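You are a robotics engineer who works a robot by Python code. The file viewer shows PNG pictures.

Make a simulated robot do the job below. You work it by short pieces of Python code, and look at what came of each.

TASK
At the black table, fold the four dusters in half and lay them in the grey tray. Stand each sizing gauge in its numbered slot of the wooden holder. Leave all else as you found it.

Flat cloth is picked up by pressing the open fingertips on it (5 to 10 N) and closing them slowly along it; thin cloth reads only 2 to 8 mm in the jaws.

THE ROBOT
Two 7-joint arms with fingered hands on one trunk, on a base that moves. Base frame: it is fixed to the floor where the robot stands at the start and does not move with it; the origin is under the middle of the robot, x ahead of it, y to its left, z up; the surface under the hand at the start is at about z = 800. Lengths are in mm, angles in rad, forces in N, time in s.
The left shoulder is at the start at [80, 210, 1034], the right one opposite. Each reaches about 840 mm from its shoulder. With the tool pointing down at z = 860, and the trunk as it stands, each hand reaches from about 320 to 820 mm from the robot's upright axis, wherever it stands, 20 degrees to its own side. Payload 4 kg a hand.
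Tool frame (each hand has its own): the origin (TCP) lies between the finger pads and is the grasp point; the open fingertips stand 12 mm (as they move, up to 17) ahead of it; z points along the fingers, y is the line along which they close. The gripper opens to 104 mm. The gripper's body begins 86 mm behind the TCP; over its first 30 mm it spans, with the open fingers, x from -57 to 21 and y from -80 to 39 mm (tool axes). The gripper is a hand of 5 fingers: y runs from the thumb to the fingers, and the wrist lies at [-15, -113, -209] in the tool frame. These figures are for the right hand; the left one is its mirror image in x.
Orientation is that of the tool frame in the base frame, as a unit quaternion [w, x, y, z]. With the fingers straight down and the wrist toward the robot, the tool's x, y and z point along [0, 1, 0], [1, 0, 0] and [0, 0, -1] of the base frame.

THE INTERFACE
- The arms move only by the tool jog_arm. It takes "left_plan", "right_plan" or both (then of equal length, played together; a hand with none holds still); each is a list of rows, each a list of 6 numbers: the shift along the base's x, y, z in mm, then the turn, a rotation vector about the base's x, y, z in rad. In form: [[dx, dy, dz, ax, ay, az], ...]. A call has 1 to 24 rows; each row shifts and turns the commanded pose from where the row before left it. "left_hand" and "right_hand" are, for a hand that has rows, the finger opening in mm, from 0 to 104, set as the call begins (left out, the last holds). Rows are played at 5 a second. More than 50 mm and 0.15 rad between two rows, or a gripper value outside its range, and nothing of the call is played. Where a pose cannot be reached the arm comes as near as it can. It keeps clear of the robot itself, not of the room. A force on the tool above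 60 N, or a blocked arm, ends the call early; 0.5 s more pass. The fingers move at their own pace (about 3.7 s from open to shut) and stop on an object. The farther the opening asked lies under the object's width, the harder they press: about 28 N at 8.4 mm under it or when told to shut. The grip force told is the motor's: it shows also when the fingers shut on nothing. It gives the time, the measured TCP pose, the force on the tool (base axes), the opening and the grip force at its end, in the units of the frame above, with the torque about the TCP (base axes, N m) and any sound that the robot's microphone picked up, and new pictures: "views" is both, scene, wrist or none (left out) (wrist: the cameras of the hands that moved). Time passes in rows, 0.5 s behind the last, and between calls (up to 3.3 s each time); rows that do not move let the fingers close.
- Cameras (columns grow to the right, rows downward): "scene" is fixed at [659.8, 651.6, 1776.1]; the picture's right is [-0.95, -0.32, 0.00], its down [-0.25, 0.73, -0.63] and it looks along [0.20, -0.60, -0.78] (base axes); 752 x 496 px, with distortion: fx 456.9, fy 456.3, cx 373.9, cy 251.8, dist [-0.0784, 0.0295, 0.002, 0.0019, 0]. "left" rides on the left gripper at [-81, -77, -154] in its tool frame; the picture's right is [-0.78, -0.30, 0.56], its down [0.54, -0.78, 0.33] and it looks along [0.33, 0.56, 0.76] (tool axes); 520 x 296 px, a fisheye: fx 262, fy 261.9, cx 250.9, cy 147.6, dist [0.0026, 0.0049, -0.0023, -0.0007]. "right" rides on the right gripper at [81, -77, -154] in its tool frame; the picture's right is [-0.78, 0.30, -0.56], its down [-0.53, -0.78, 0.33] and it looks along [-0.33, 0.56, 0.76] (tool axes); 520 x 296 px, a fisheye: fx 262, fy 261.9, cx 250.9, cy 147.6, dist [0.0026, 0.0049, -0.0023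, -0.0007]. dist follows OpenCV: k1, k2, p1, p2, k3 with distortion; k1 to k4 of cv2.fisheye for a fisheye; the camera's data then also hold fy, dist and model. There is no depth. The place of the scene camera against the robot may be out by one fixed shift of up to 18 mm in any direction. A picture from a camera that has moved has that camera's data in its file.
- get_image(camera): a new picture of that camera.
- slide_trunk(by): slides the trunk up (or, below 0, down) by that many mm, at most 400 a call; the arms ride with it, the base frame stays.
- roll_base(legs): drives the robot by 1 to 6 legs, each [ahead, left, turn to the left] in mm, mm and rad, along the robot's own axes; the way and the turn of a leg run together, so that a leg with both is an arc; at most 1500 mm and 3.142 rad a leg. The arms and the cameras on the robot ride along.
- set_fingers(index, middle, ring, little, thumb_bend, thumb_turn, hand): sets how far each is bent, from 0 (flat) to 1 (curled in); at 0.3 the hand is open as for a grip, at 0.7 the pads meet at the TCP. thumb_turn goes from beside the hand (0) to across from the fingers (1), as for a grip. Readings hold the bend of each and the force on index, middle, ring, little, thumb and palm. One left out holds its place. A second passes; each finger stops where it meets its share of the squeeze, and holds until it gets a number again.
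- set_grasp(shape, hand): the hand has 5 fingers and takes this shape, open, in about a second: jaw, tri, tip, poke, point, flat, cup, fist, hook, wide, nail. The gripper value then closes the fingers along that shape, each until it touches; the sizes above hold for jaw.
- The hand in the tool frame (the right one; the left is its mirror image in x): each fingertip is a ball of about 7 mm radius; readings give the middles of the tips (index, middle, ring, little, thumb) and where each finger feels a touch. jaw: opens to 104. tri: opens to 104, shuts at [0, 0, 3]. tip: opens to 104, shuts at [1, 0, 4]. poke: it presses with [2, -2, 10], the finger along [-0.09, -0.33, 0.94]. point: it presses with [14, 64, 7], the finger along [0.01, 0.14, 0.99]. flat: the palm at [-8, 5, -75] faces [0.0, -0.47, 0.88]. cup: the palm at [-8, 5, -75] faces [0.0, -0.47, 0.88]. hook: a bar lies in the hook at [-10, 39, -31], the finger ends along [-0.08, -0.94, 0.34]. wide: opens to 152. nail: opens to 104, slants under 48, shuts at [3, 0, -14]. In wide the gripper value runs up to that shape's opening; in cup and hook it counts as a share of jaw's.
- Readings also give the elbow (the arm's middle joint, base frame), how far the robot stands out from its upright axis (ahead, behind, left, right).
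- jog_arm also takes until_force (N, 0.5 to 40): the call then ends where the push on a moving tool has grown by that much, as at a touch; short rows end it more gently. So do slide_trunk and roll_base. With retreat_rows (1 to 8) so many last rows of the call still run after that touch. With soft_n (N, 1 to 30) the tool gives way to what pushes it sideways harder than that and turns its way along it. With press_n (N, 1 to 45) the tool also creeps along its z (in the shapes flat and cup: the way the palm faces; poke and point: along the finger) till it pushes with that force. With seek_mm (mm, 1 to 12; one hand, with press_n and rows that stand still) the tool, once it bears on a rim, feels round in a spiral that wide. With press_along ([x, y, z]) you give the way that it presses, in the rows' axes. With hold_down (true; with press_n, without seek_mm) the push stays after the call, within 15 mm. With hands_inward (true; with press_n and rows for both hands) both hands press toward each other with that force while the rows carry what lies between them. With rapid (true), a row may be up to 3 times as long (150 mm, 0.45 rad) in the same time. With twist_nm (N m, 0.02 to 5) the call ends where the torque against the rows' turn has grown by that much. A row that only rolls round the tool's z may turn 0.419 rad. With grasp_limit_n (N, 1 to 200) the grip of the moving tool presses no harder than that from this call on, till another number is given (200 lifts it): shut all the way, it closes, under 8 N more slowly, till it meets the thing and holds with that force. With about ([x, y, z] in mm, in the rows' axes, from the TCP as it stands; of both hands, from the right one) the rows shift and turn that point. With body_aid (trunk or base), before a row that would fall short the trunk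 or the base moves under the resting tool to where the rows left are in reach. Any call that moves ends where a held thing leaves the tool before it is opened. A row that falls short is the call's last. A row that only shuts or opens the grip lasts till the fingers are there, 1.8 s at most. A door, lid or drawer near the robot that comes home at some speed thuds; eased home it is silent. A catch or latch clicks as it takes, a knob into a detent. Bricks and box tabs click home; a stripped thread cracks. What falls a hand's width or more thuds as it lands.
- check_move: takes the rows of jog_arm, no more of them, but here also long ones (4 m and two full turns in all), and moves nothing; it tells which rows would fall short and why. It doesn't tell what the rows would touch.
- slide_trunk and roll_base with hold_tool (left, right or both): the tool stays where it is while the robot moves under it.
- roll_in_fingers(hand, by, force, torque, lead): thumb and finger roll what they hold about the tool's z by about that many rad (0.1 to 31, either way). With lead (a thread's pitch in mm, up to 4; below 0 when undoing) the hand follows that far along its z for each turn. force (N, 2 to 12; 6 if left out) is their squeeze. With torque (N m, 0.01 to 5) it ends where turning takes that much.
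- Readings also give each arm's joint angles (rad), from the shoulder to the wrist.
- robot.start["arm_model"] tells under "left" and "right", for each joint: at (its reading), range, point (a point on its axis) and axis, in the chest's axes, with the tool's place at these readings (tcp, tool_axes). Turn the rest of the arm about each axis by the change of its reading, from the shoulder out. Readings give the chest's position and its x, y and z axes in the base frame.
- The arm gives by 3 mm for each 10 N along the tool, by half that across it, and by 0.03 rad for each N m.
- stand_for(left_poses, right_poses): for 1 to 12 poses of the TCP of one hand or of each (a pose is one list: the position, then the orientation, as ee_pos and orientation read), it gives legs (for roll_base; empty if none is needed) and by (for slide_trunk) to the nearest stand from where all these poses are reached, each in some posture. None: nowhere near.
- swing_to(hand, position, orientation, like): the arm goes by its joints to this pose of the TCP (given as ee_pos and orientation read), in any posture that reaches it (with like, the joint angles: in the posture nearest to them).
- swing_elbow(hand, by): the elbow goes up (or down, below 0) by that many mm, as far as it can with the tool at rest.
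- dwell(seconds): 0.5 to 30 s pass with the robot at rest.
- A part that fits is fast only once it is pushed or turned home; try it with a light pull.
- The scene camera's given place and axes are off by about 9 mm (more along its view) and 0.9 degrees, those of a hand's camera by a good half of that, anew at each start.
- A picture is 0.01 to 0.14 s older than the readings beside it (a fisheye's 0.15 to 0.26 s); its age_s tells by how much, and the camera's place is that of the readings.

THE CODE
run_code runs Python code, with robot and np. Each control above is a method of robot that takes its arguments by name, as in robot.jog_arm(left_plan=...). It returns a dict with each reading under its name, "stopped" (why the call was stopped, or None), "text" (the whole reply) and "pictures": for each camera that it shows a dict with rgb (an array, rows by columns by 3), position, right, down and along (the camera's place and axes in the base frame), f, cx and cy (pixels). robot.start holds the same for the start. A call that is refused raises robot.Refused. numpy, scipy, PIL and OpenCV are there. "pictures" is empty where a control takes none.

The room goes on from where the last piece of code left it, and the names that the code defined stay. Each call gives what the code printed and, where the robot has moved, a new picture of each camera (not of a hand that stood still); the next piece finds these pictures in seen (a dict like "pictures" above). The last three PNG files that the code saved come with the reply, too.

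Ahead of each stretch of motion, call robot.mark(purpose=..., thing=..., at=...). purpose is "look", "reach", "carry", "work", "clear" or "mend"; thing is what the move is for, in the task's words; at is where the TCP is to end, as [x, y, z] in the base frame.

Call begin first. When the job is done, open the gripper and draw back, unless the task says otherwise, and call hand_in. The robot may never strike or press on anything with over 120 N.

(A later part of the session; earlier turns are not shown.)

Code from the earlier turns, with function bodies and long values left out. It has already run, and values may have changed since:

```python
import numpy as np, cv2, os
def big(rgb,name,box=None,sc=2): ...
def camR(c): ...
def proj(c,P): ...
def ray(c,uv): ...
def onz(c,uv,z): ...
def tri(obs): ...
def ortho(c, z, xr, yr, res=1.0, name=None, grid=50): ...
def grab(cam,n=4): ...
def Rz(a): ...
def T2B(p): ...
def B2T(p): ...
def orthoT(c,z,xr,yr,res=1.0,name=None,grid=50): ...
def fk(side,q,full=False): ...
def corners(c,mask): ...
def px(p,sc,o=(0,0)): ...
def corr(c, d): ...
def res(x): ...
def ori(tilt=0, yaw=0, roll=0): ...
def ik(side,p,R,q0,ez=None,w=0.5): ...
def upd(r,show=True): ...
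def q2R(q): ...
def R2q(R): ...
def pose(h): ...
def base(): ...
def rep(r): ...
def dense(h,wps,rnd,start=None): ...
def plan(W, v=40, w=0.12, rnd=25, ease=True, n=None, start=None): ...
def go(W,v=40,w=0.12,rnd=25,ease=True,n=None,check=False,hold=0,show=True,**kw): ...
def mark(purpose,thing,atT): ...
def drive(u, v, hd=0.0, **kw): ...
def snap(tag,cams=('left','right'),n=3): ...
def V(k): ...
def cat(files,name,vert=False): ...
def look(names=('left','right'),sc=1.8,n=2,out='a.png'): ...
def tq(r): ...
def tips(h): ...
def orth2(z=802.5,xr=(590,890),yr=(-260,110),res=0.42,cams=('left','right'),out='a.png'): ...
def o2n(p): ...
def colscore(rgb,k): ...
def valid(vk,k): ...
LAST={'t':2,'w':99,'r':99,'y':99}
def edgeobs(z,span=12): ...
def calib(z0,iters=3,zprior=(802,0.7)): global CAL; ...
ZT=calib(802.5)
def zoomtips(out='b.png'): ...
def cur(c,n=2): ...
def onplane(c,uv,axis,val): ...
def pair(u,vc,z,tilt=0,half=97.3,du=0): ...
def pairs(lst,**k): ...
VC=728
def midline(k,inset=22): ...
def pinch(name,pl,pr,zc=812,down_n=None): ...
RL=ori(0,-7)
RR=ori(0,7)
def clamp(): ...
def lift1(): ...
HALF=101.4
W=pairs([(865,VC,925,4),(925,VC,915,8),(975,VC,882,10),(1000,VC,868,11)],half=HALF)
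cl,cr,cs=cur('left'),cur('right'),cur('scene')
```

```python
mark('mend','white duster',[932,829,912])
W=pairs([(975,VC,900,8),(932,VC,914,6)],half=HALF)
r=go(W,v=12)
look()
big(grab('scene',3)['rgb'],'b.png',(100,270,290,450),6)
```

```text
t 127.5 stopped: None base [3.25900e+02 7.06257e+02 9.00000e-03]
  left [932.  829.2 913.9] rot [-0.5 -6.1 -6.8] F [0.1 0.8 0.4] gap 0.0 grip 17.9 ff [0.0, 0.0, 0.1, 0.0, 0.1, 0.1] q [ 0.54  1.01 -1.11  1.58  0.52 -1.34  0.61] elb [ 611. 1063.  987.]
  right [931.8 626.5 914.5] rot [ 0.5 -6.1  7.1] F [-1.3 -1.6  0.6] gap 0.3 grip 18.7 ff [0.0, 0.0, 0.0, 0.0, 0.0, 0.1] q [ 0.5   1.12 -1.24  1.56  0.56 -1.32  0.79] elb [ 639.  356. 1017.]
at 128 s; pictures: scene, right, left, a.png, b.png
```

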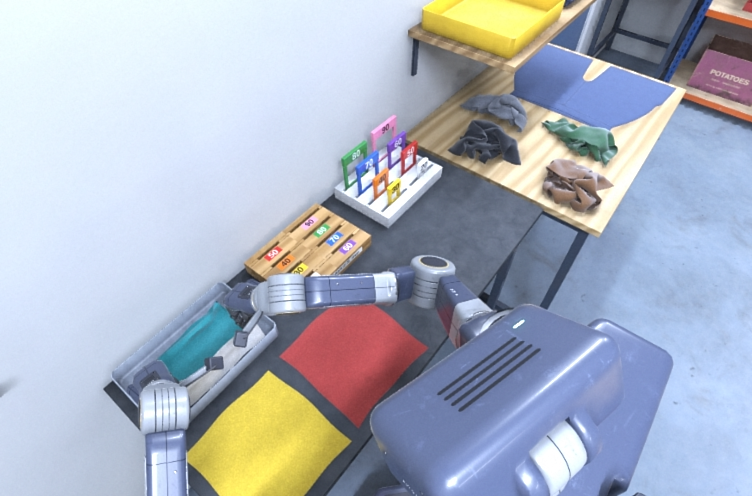

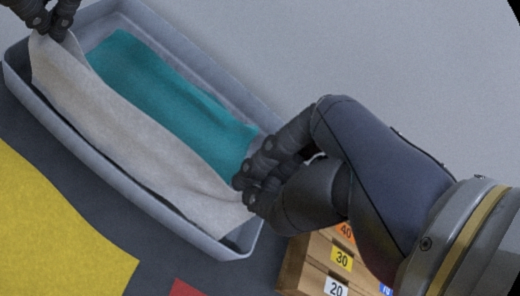

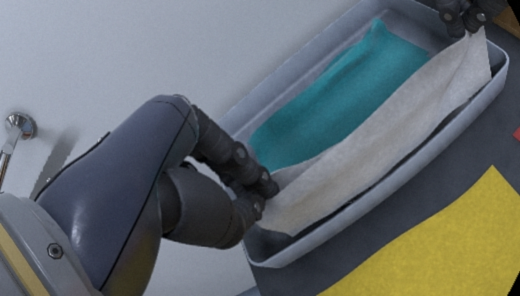

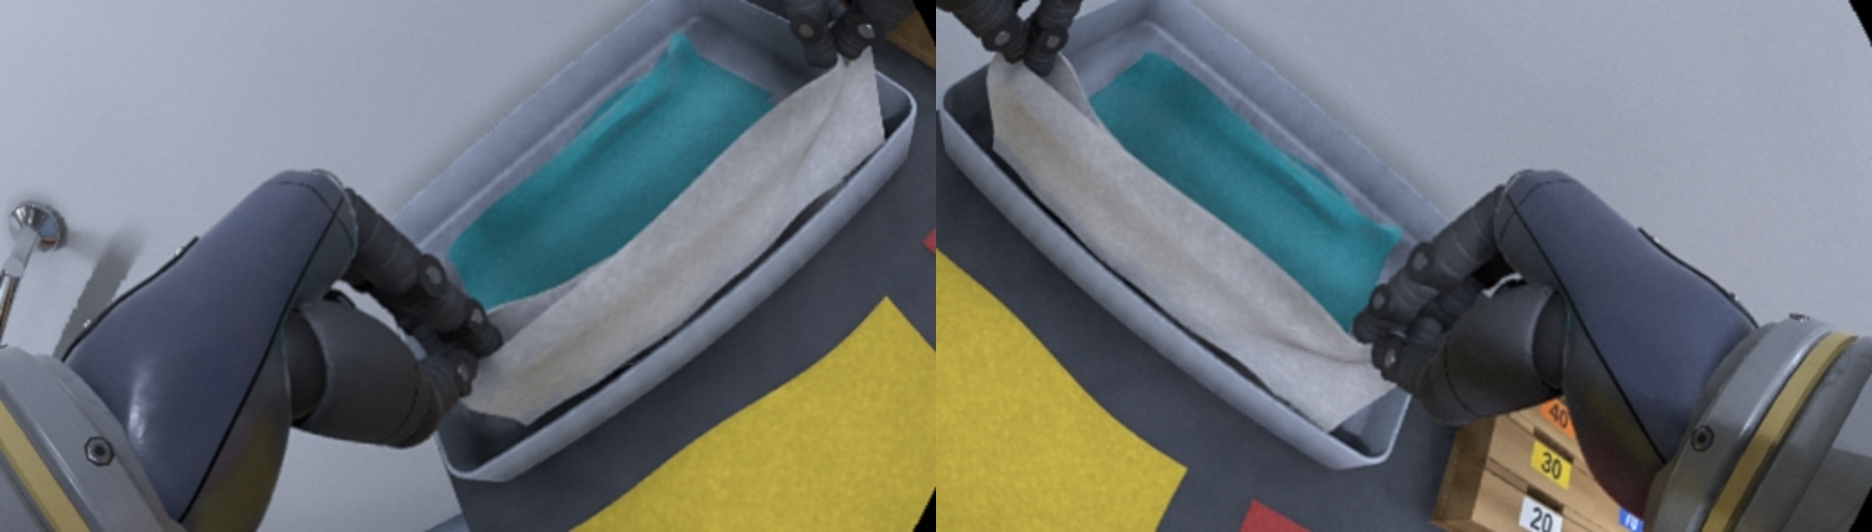

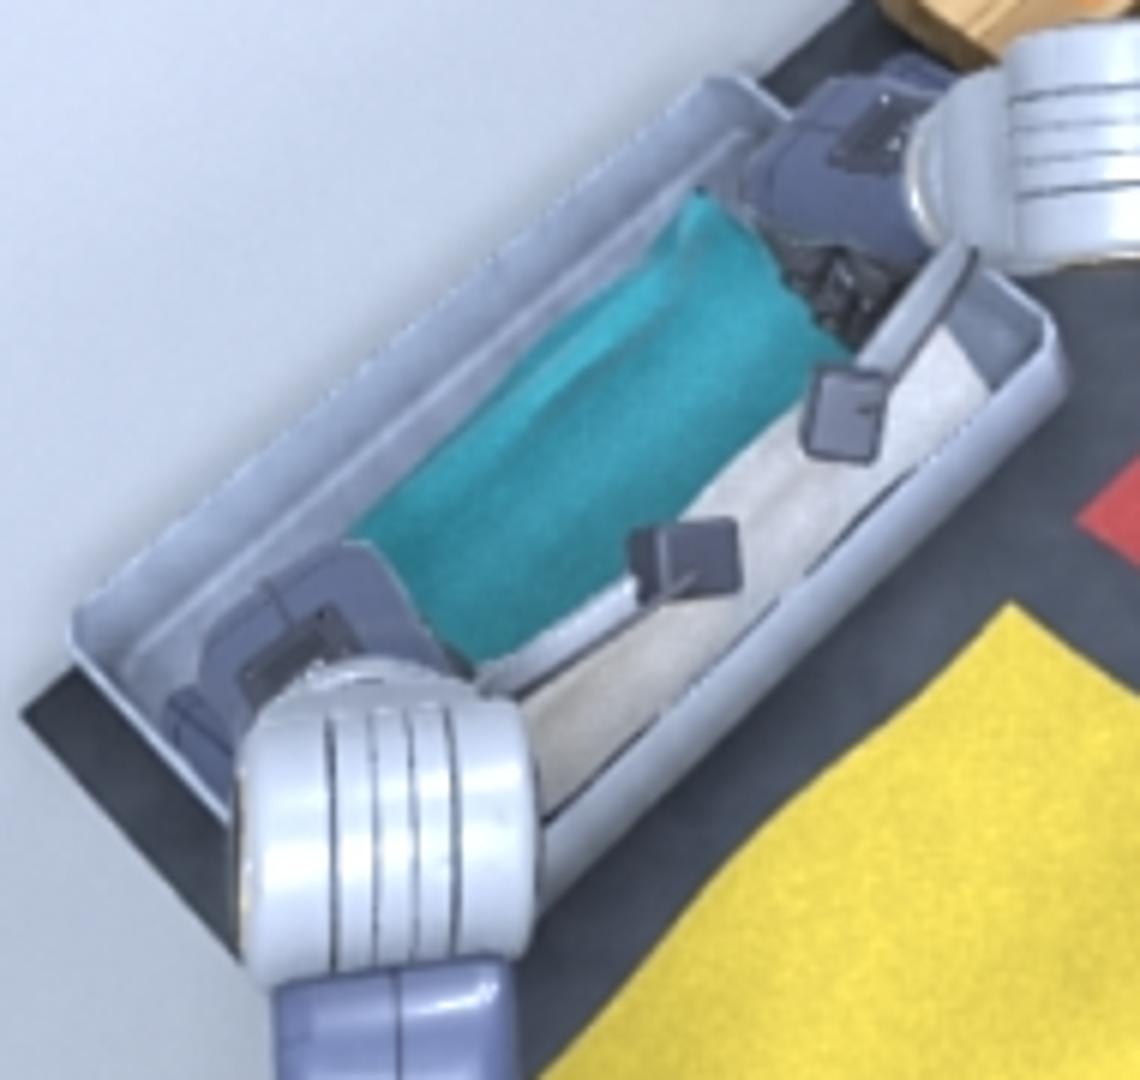

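```python
cl,cr=cur('left'),cur('right')
for n_,a,b in(('FL',(528,425),(58,152)),('FR',(886,143),(394,431))):
    P,e=tri([(cl,px(a,1.8)),(cr,px(b,1.8))]); print(n_,np.round(B2T(P)),e)
print(np.round(tips('left')),np.round(tips('right')))
big(grab('left',4)['rgb'],'_1.png',(230,40,520,290),3.2); big(grab('right',4)['rgb'],'_2.png',(0,30,290,280),3.2); cat(['_1.png','_2.png'],'a.png')
```

```text
FL [929. 851. 824.] [array([0. , 0.1]), array([ 0.1, -0.1])]
FR [915. 605. 841.] [array([-0.8, -1.4]), array([-1.1,  1.1])]
[[933. 820. 910.]
 [944. 839. 911.]
 [935. 856. 914.]
 [948. 871. 928.]
 [931. 834. 914.]] [[934. 637. 910.]
 [941. 615. 913.]
 [936. 600. 914.]
 [938. 584. 927.]
 [929. 625. 913.]]
at 128 s; pictures: a.png
```

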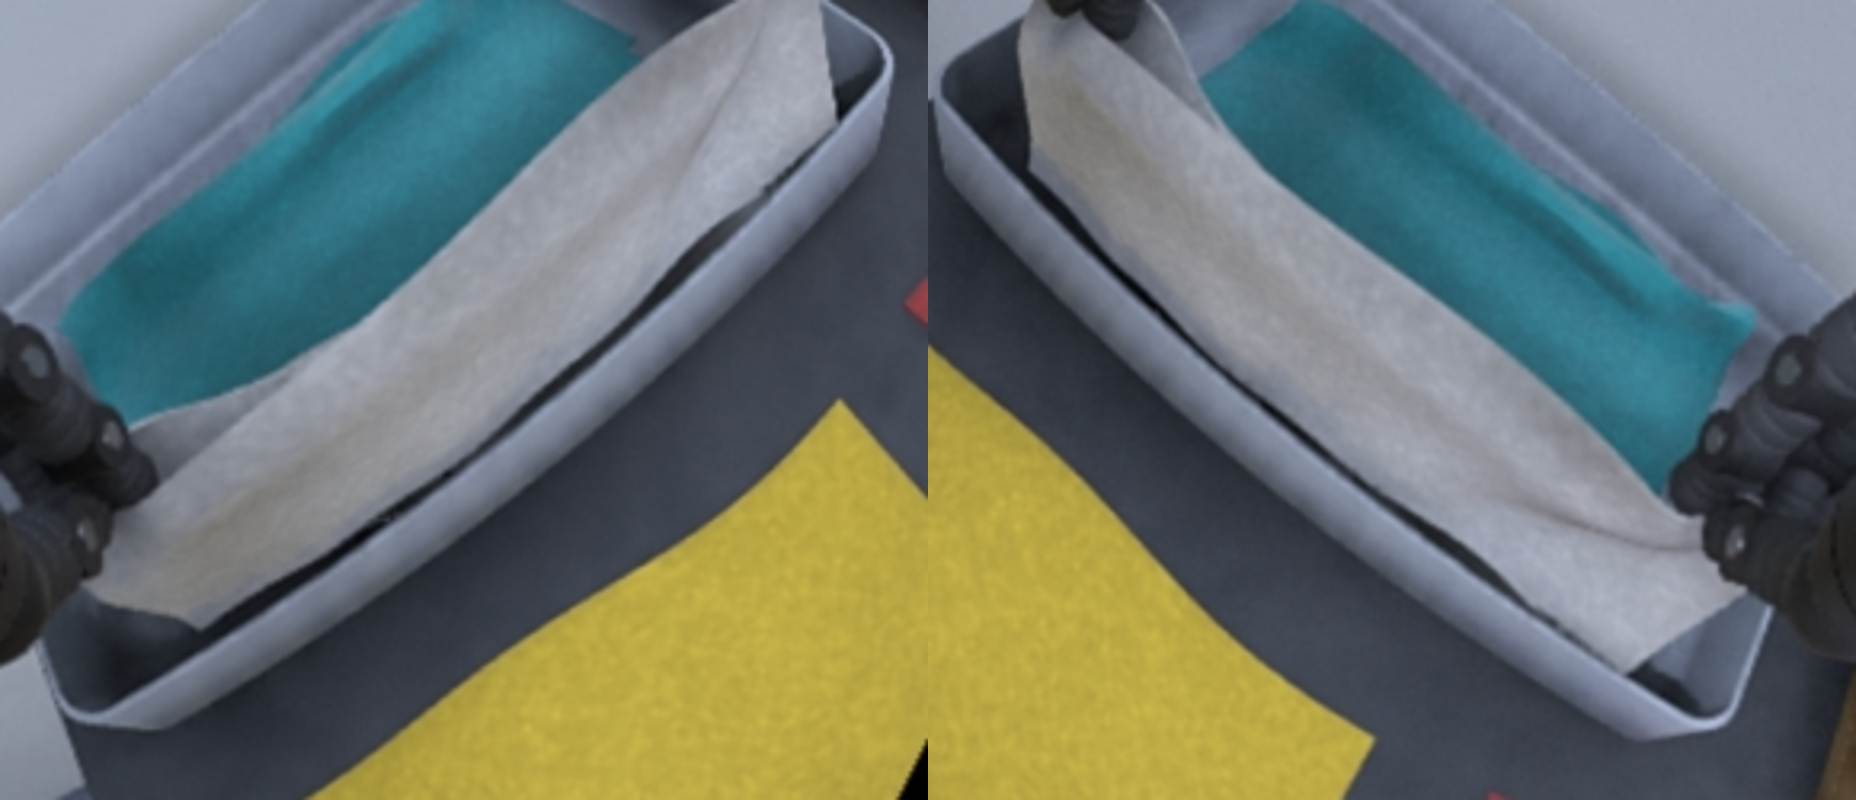

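```python
mark('carry','white duster',[1010,829,828])
def two(lst,vl,vr):
    return {'left':[([a[0],vl,a[1]],ori(a[4],-7)) for a in lst],'right':[([a[2],vr,a[3]],ori(a[4],7)) for a in lst]}
W=two([(938,897,934,890,7),(950,880,944,872,8),(985,850,975,845,10),(1010,828,998,828,12)],829.3,626.6)
r=go(W,v=11,rnd=10)
look(); orth2(z=809,xr=(890,1130),yr=(545,915),out='b.png')
```

```text
t 130.8 stopped: None base [3.25900e+02 7.06257e+02 9.00000e-03]
  left [1009.7  829.6  828.8] rot [ -0.8 -11.5  -7.3] F [-2.6  0.8  2.8] gap 0.0 grip 18.6 ff [0.0, 0.0, 0.0, 0.1, 0.0, 0.1] q [ 0.44  0.94 -1.14  1.2   0.41 -0.91  0.57] elb [ 614. 1037.  971.]
  right [997.4 627.1 828.1] rot [  0.7 -11.7   6.8] F [-0.4 -0.6  1.6] gap 0.3 grip 18.1 ff [0.0, 0.1, 0.1, 0.0, 0.0, 0.0] q [ 0.42  1.   -1.3   1.24  0.38 -0.94  0.8 ] elb [633. 380. 989.]
at 131 s; pictures: scene, right, left, a.png, b.png
```

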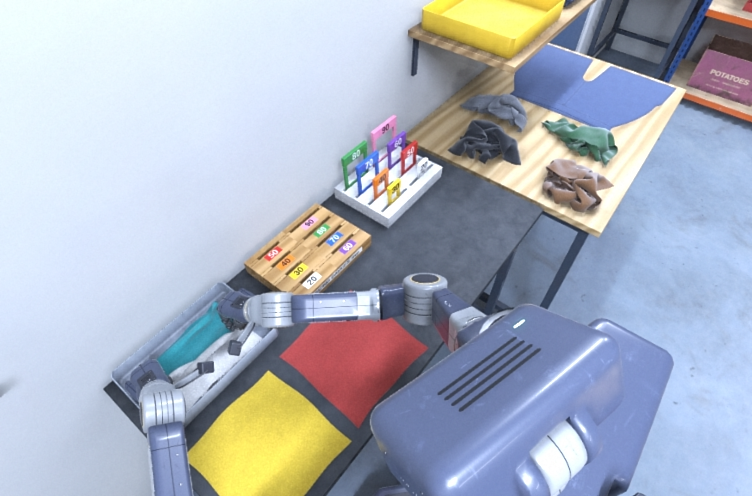

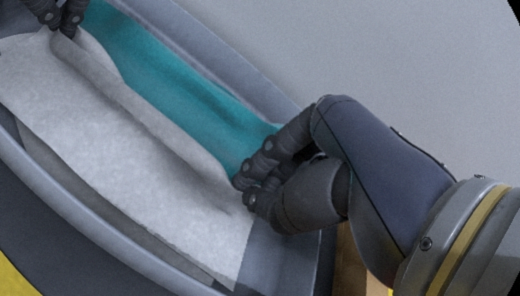

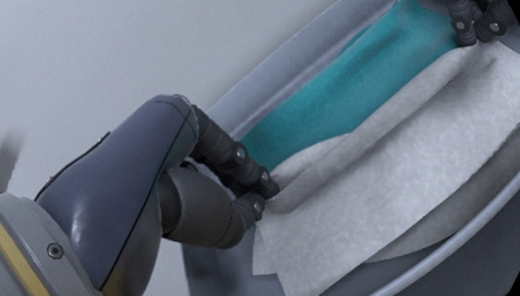

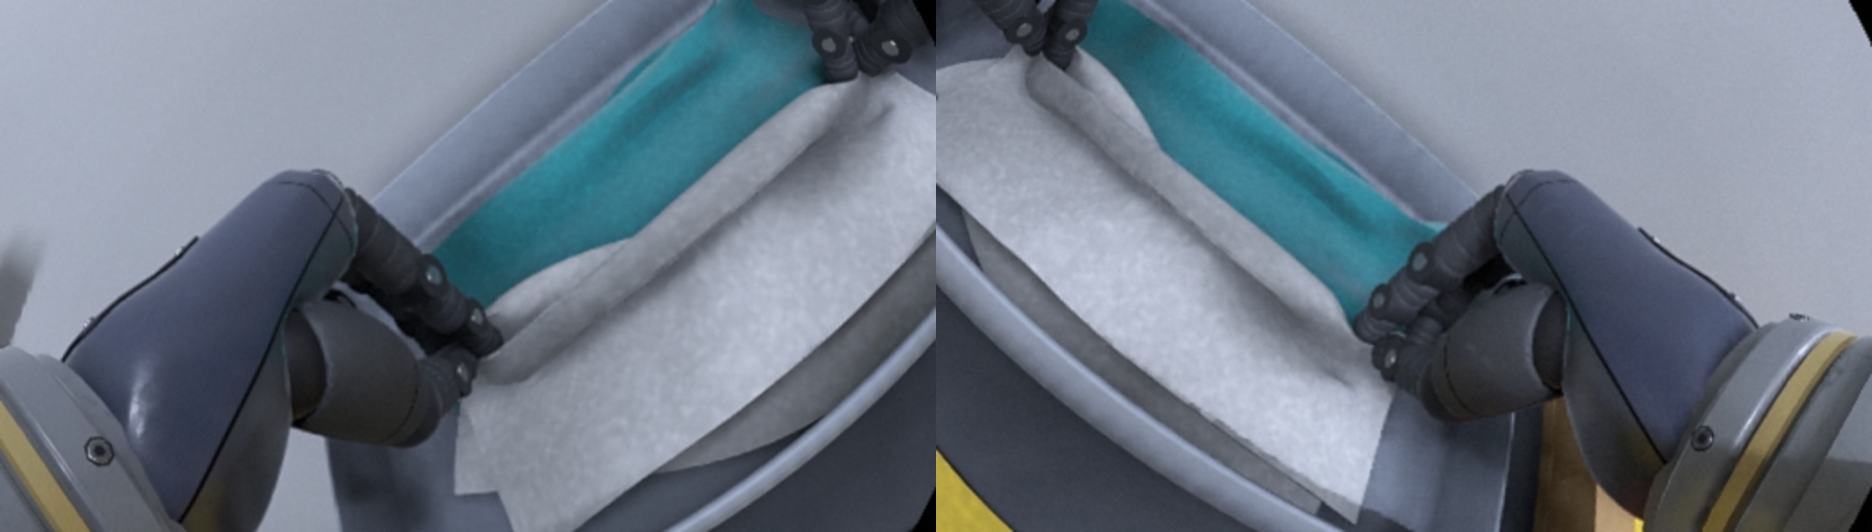

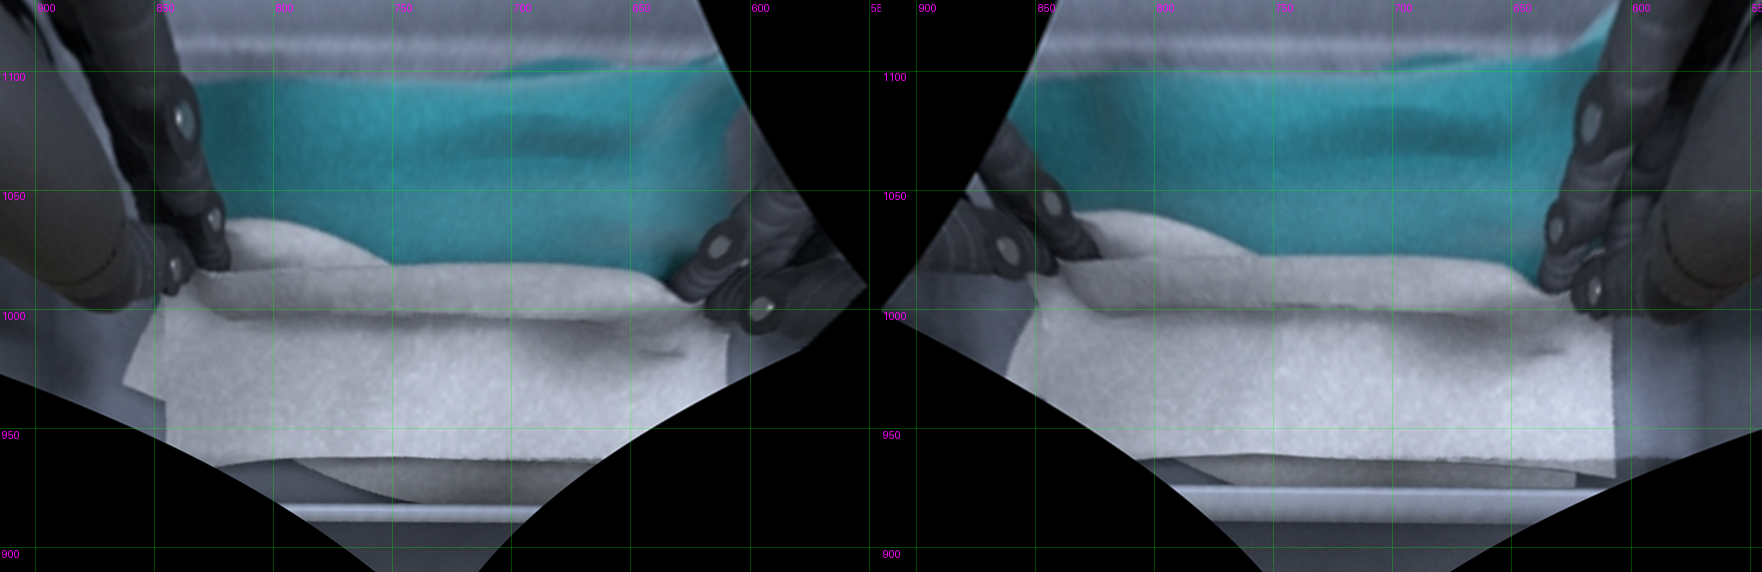

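```python
mark('mend','white duster',[1058,829,836])
W=two([(1030,836,1020,836,12),(1058,838,1046,838,14)],829.3,626.6)
r=go(W,v=10,rnd=10)
look(); orth2(z=811,xr=(890,1130),yr=(545,915),out='b.png')
```

```text
t 133.3 stopped: None base [3.25900e+02 7.06257e+02 9.00000e-03]
  left [1058.4  829.3  837.2] rot [ -1.  -14.2  -7. ] F [-4.4  1.   1.4] gap 0.0 grip 18.3 ff [0.1, 0.0, 0.1, 0.0, 0.0, 0.1] q [ 0.33  1.02 -1.09  0.98  0.45 -0.78  0.53] elb [ 639. 1018.  991.]
  right [1047.   626.2  837.2] rot [  0.7 -14.1   7.3] F [0.1 0.9 0. ] gap 0.3 grip 18.2 ff [0.0, 0.1, 0.0, 0.0, 0.0, 0.1] q [ 0.32  1.08 -1.26  1.03  0.44 -0.81  0.74] elb [ 655.  399. 1009.]
at 133 s; pictures: scene, right, left, a.png, b.png
```

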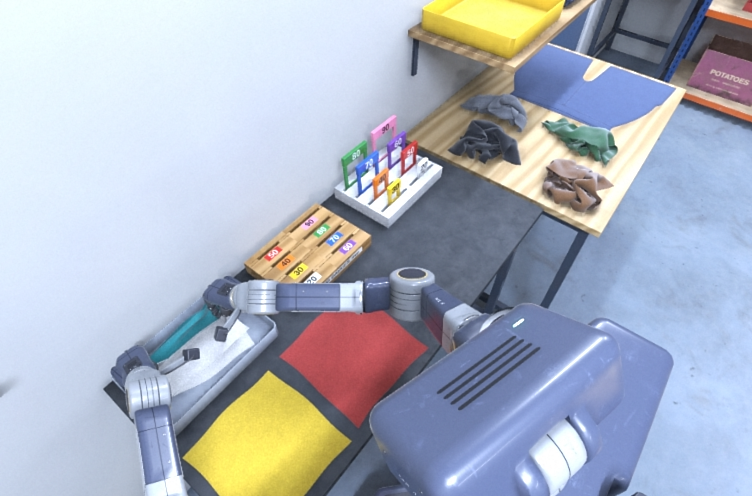

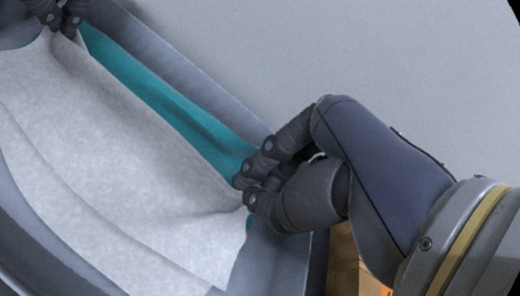

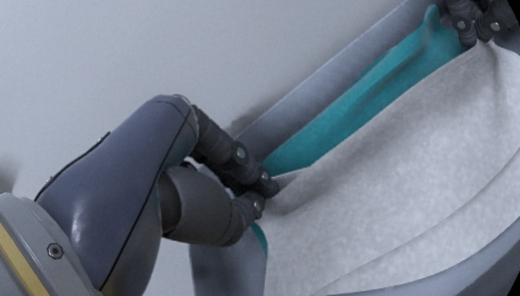

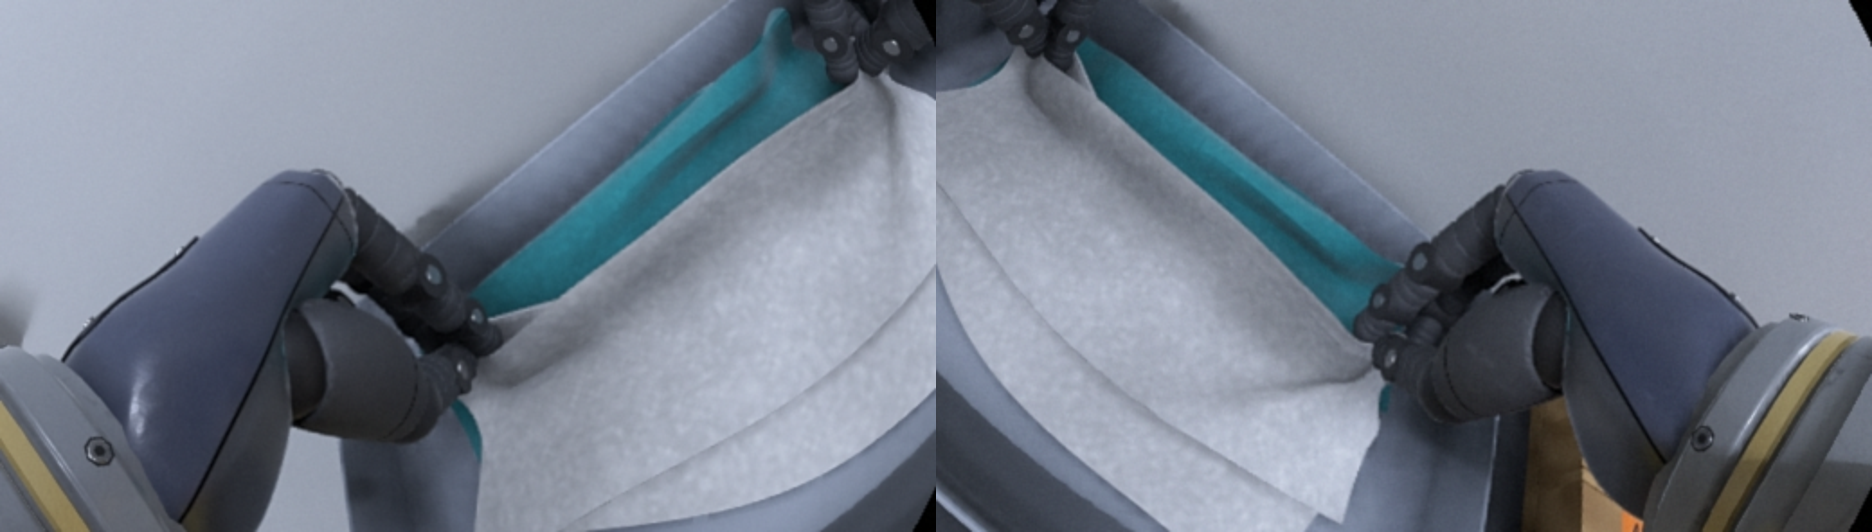

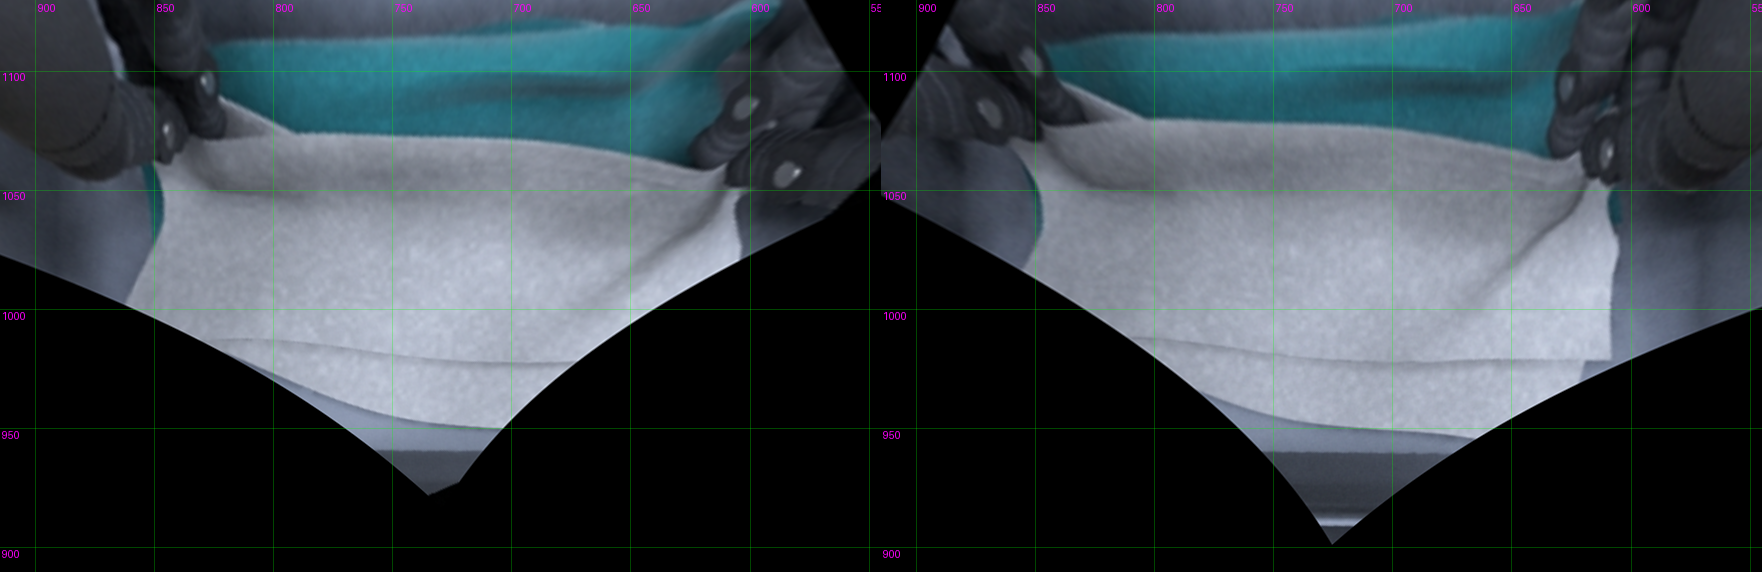

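```python
cs=cur('scene',5)
orthoT(cs,811,(890,1130),(545,915),0.35,'a.png')
```

```text
at 133 s; pictures: a.png
```

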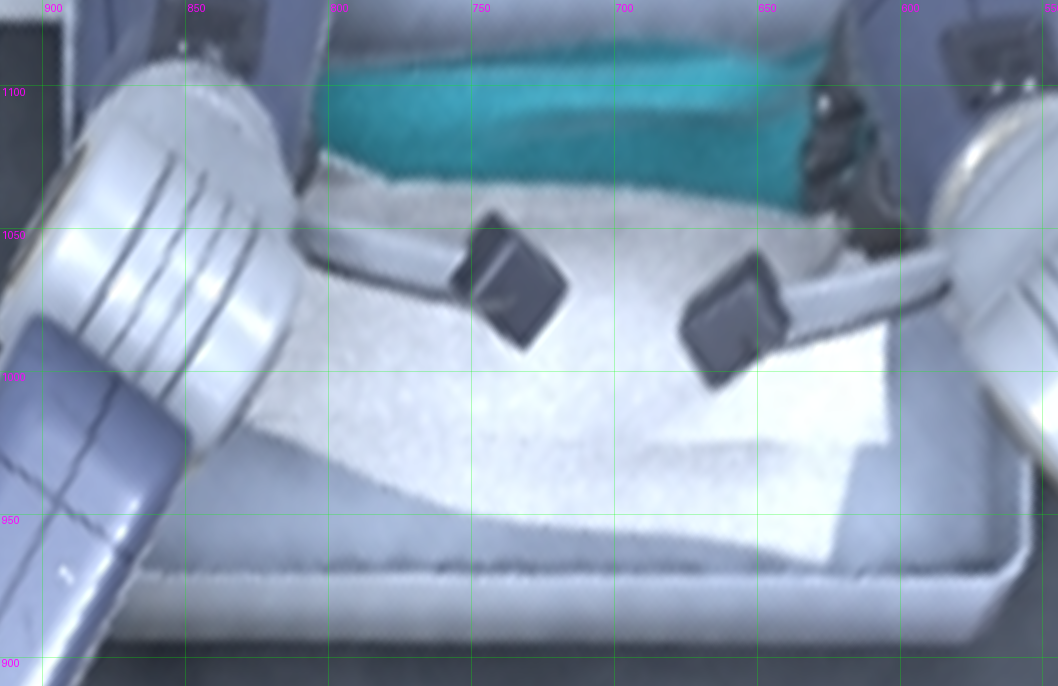

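```python
mark('mend','white duster',[995,635,832])
Lw=[([1025,828,872],ori(10,-12)),([1010,822,882],ori(8,-20)),([1014,823,876],ori(8,-20)),([1042,827,850],ori(11,-18)),([1056,829,836],ori(13,-18))]
Rw=[([1000,627,880],ori(10,2)),([936,634,894],ori(8,-6)),([941,634,876],ori(8,-6)),([972,637,848],ori(11,-4)),([992,637,831],ori(13,-4))]
for a,b in zip(Lw,Rw): print(round(np.linalg.norm(np.array(a[0])-b[0]),1),end=' ')
W={'left':Lw,'right':Rw}
go(W,v=11,rnd=6,check=True)
r=go(W,v=11,rnd=6)
look(); orth2(z=811,xr=(890,1130),yr=(545,915),out='b.png')
```

```text
202.7 202.4 202.6 202.5 202.4 22 rows: every row is in reach
t 138.2 stopped: None base [3.25900e+02 7.06257e+02 9.00000e-03]
  left [1056.3  828.9  836.2] rot [ -2.1 -13.2 -18. ] F [-2.2  0.   0.2] gap 0.0 grip 17.6 ff [0.0, 0.0, 0.0, 0.0, 0.0, 0.1] q [ 0.36  1.04 -1.08  0.93  0.75 -0.72  0.15] elb [ 638. 1026.  995.]
  right [991.7 636.6 831.4] rot [ -0.4 -13.   -4.1] F [-0.5 -0.3  0.4] gap 0.3 grip 18.2 ff [0.0, 0.0, 0.0, 0.1, 0.1, 0.0] q [ 0.34  1.   -1.32  1.26  0.21 -1.11  1.09] elb [643. 398. 991.]
at 138 s; pictures: scene, right, left, a.png, b.png
```

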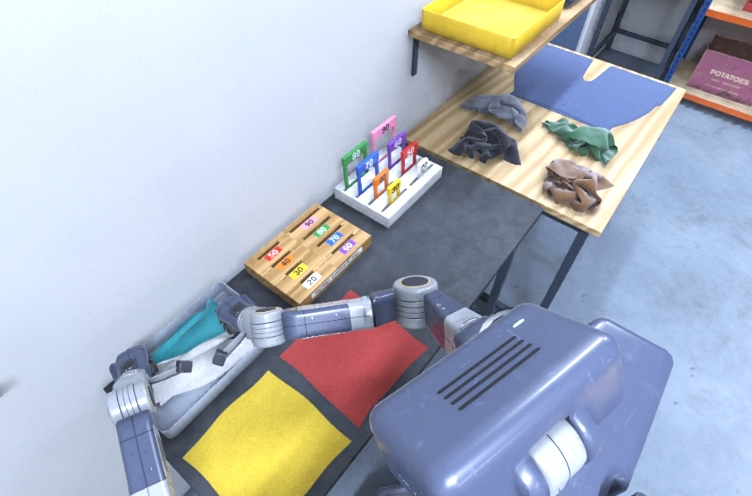

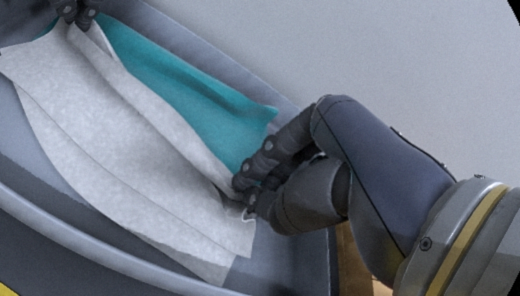

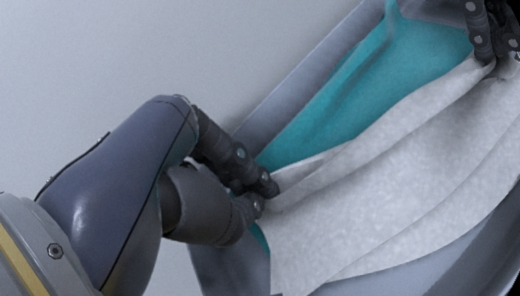

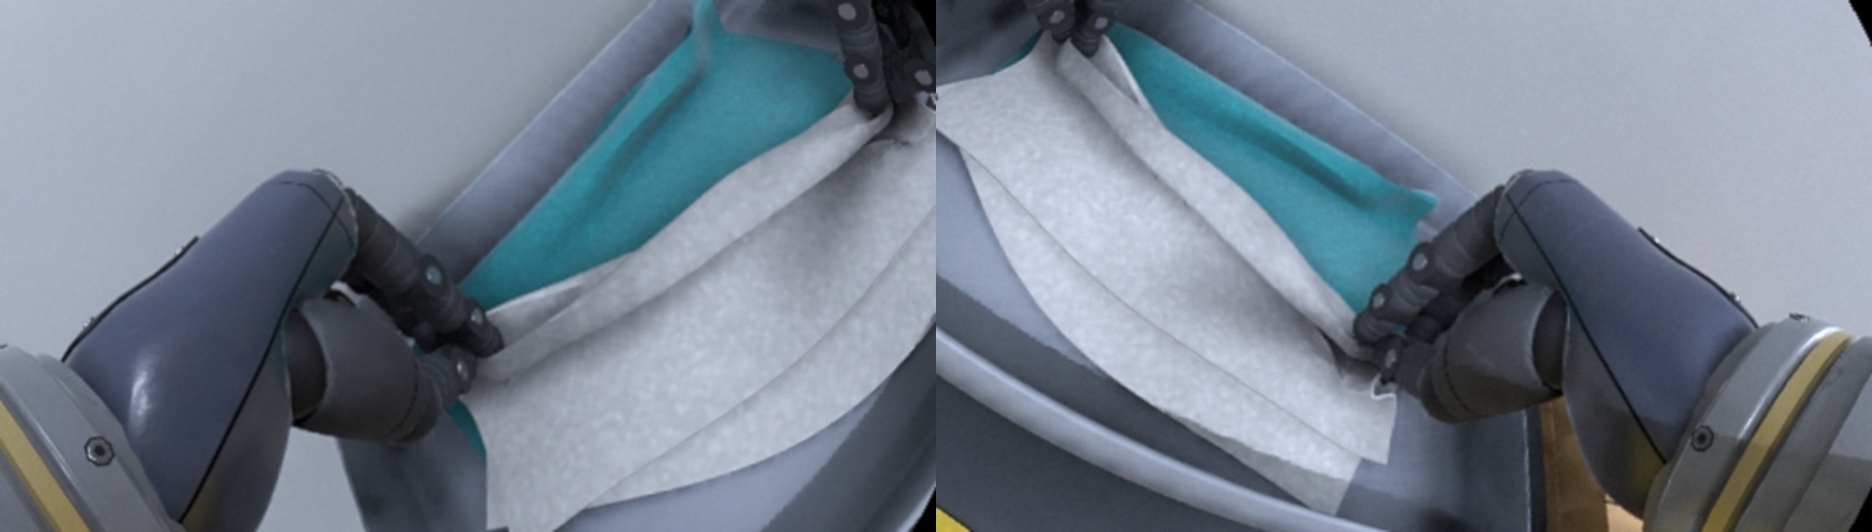

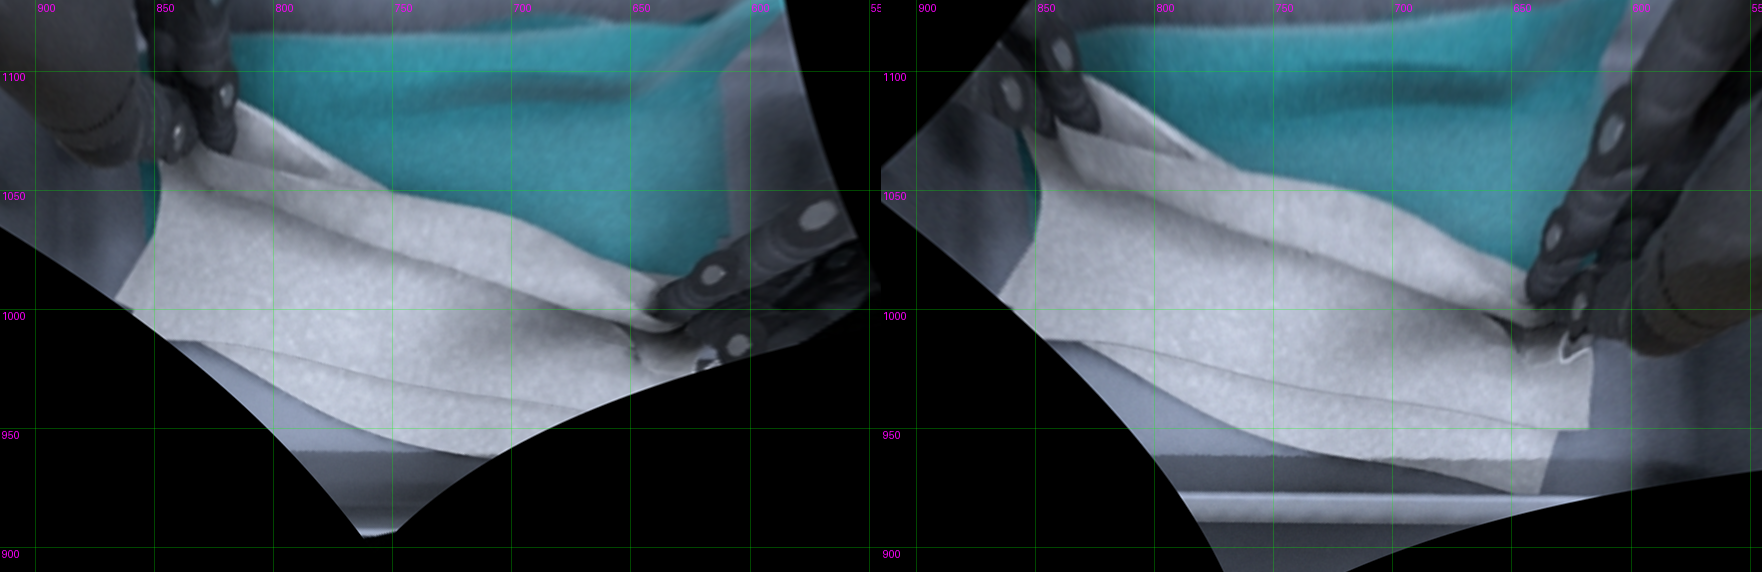

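```python
mark('mend','white duster',[815,800,985])
Lw=[([1020,829,885],ori(10,-14)),([975,829,950],ori(6,-7)),([940,825,992],ori(4,-7)),([835,808,985],ori(4,-7))]
Rw=[([975,631,880],ori(10,0)),([965,626.5,950],ori(6,7)),([940,622.4,992],ori(4,7)),([835,605.4,985],ori(4,7))]
r=go({'left':Lw,'right':Rw},v=20,rnd=25)
orth2(z=811,xr=(890,1130),yr=(545,915),out='b.png')
```

```text
t 142.1 stopped: None base [3.25900e+02 7.06257e+02 9.00000e-03]
  left [835.1 807.6 985. ] rot [-0.  -4.  -6.9] F [-0.2  0.5 -0.4] gap 0.0 grip 18.2 ff [0.0, 0.1, 0.0, 0.0, 0.0, 0.0] q [ 0.54  1.13 -1.08  1.92  0.64 -1.71  0.82] elb [ 626. 1072. 1017.]
  right [835.4 605.1 985. ] rot [ 0.3 -4.1  6.8] F [-0.6 -0.2  1.5] gap 0.3 grip 18.1 ff [0.0, 0.0, 0.0, 0.0, 0.0, 0.0] q [ 0.62  1.22 -1.17  1.94  0.73 -1.64  0.9 ] elb [ 629.  322. 1043.]
at 143 s; pictures: scene, right, left, b.png
```

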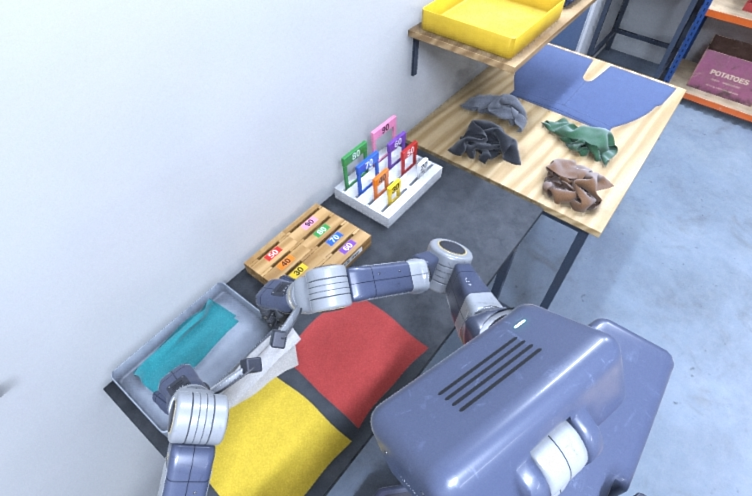

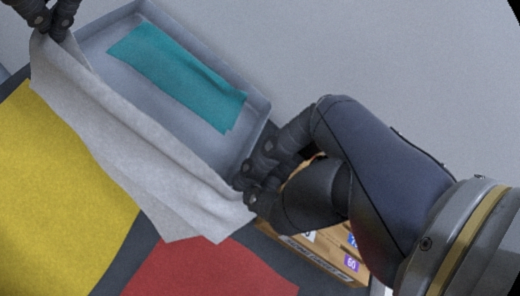

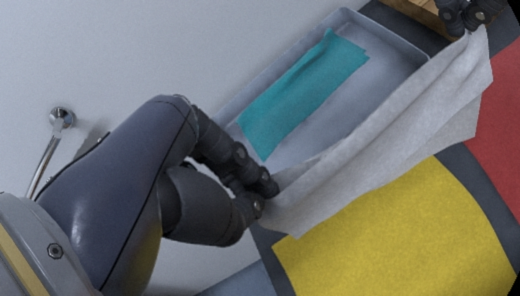

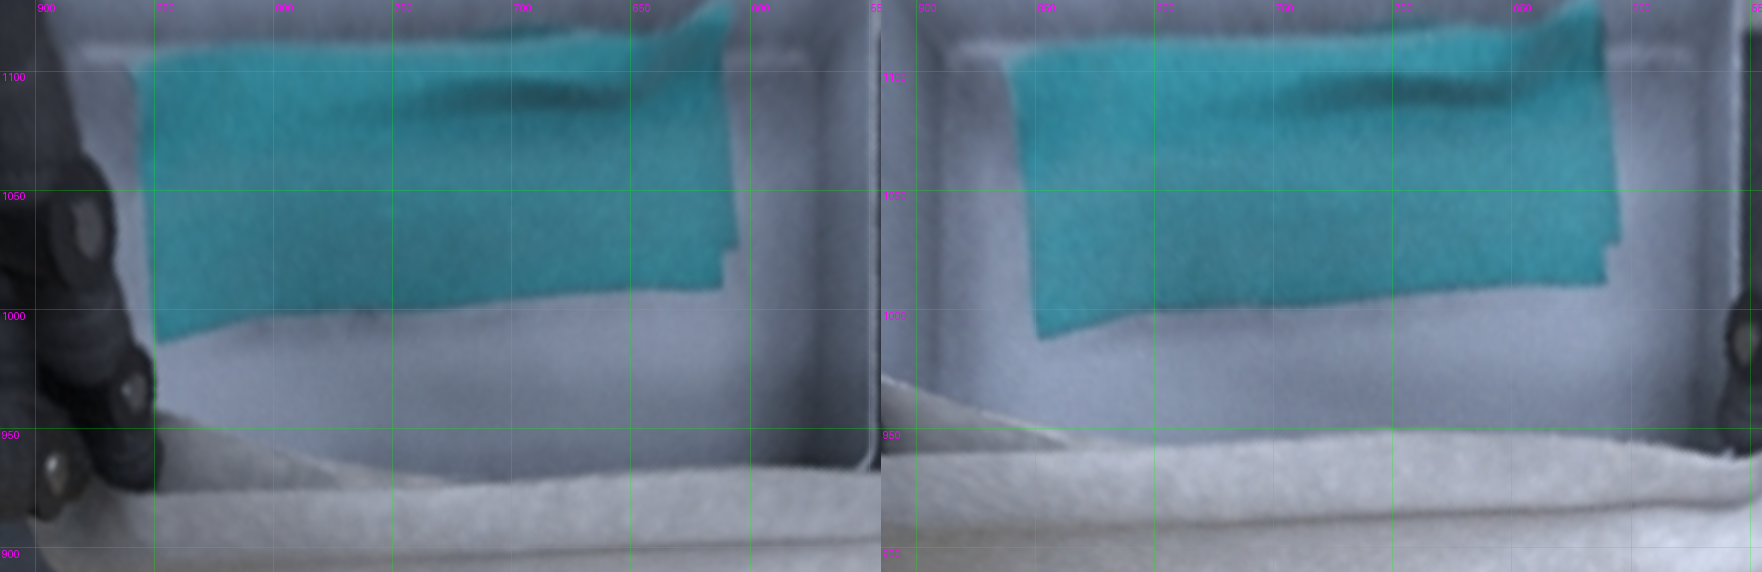

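```python
cl,cr=cur('left'),cur('right')
for n_,a,b in(('FL',(297,238),(30,82)),('FR',(492,83),(217,244)),('RR',(475,137),(167,244))):
    P,e=tri([(cl,a),(cr,b)]); print(n_,np.round(B2T(P)),e)
mark('mend','white duster',[640,300,825])
r=drive(110,195,0)
snap('11')
look()
```

```text
FL [820. 821. 912.] [array([-0.7, -1.7]), array([-1.4,  1.1])]
FR [819. 575. 892.] [array([-0.7, -1.3]), array([-1.,  1.])]
RR [807. 606. 828.] [array([-0.3, -0.5]), array([-0.4,  0.4])]
t 147.0 stopped: None base [1.10606e+02 1.98713e+02 2.00000e-03]
  left [619.1 293.4 984.6] rot [-0.2 -3.7 -7.4] F [-0.1 -0.9  0.1] gap 0.0 grip 17.9 ff [0.0, 0.1, 0.1, 0.0, 0.0, 0.1] q [ 0.54  1.12 -1.08  1.92  0.65 -1.71  0.81] elb [ 412.  560. 1017.]
  right [618.   91.1 984.9] rot [ 0.3 -4.1  6.5] F [-1.  -0.7  1.6] gap 0.3 grip 18.0 ff [0.0, 0.0, 0.0, 0.0, 0.0, 0.1] q [ 0.62  1.22 -1.17  1.94  0.73 -1.64  0.9 ] elb [ 409. -191. 1043.]
at 148 s; pictures: scene, right, left, a.png
```

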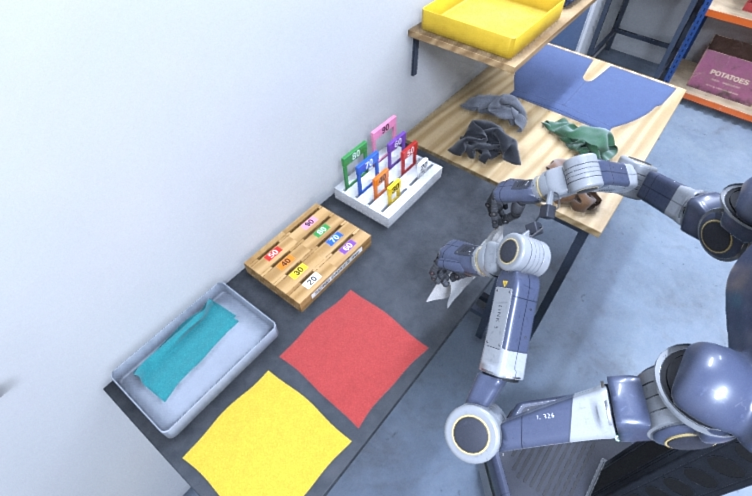

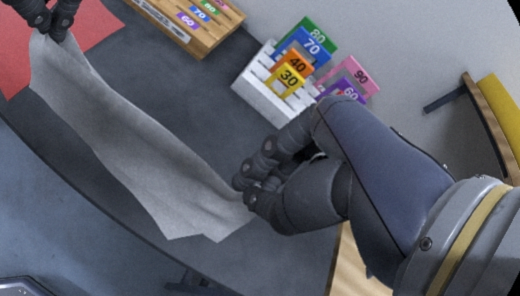

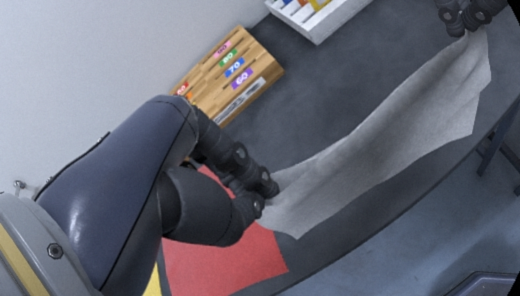

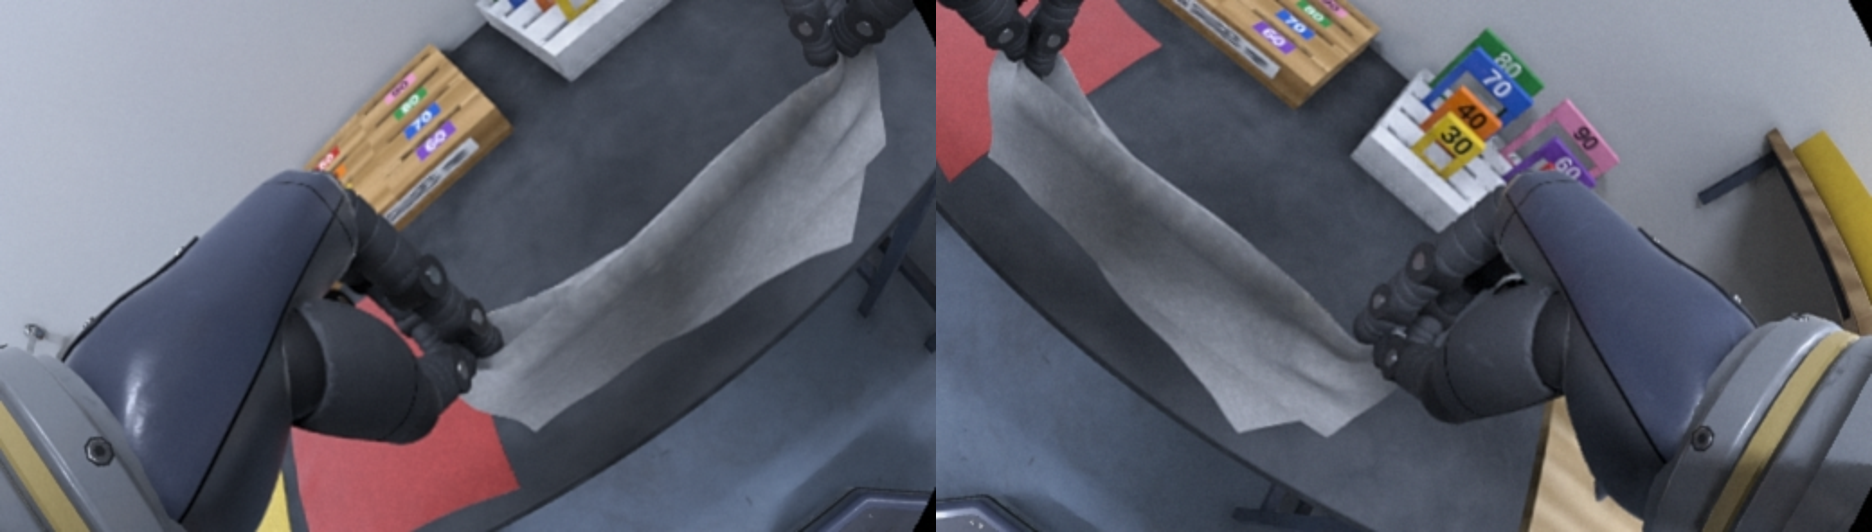

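```python
VW=205
W=pairs([(700,VW,975,0),(690,VW,925,0),(640,VW,897,0),(556,VW,893,0),(570,VW,858,0),(612,VW,828,0)],half=HALF)
r=go(W,v=20,rnd=14)
look(); orth2(z=ZT,xr=(520,800),yr=(20,390),out='b.png')
```

```text
t 152.7 stopped: None base [1.10606e+02 1.98713e+02 2.00000e-03]
  left [612.  306.5 828.3] rot [ 0.1 -0.2 -7. ] F [-3.  -0.1  1.6] gap 0.0 grip 18.2 ff [0.0, 0.0, 0.0, 0.0, 0.0, 0.0] q [ 0.76  0.77 -1.41  1.83  0.36 -1.38  0.73] elb [329. 562. 937.]
  right [612.  104.2 828.3] rot [0. 0. 7.] F [-0.5  0.2  1.8] gap 0.3 grip 18.3 ff [0.0, 0.0, 0.0, 0.0, 0.0, 0.1] q [ 0.71  0.91 -1.52  1.81  0.43 -1.35  0.91] elb [ 360. -183.  970.]
at 153 s; pictures: scene, right, left, a.png, b.png
```

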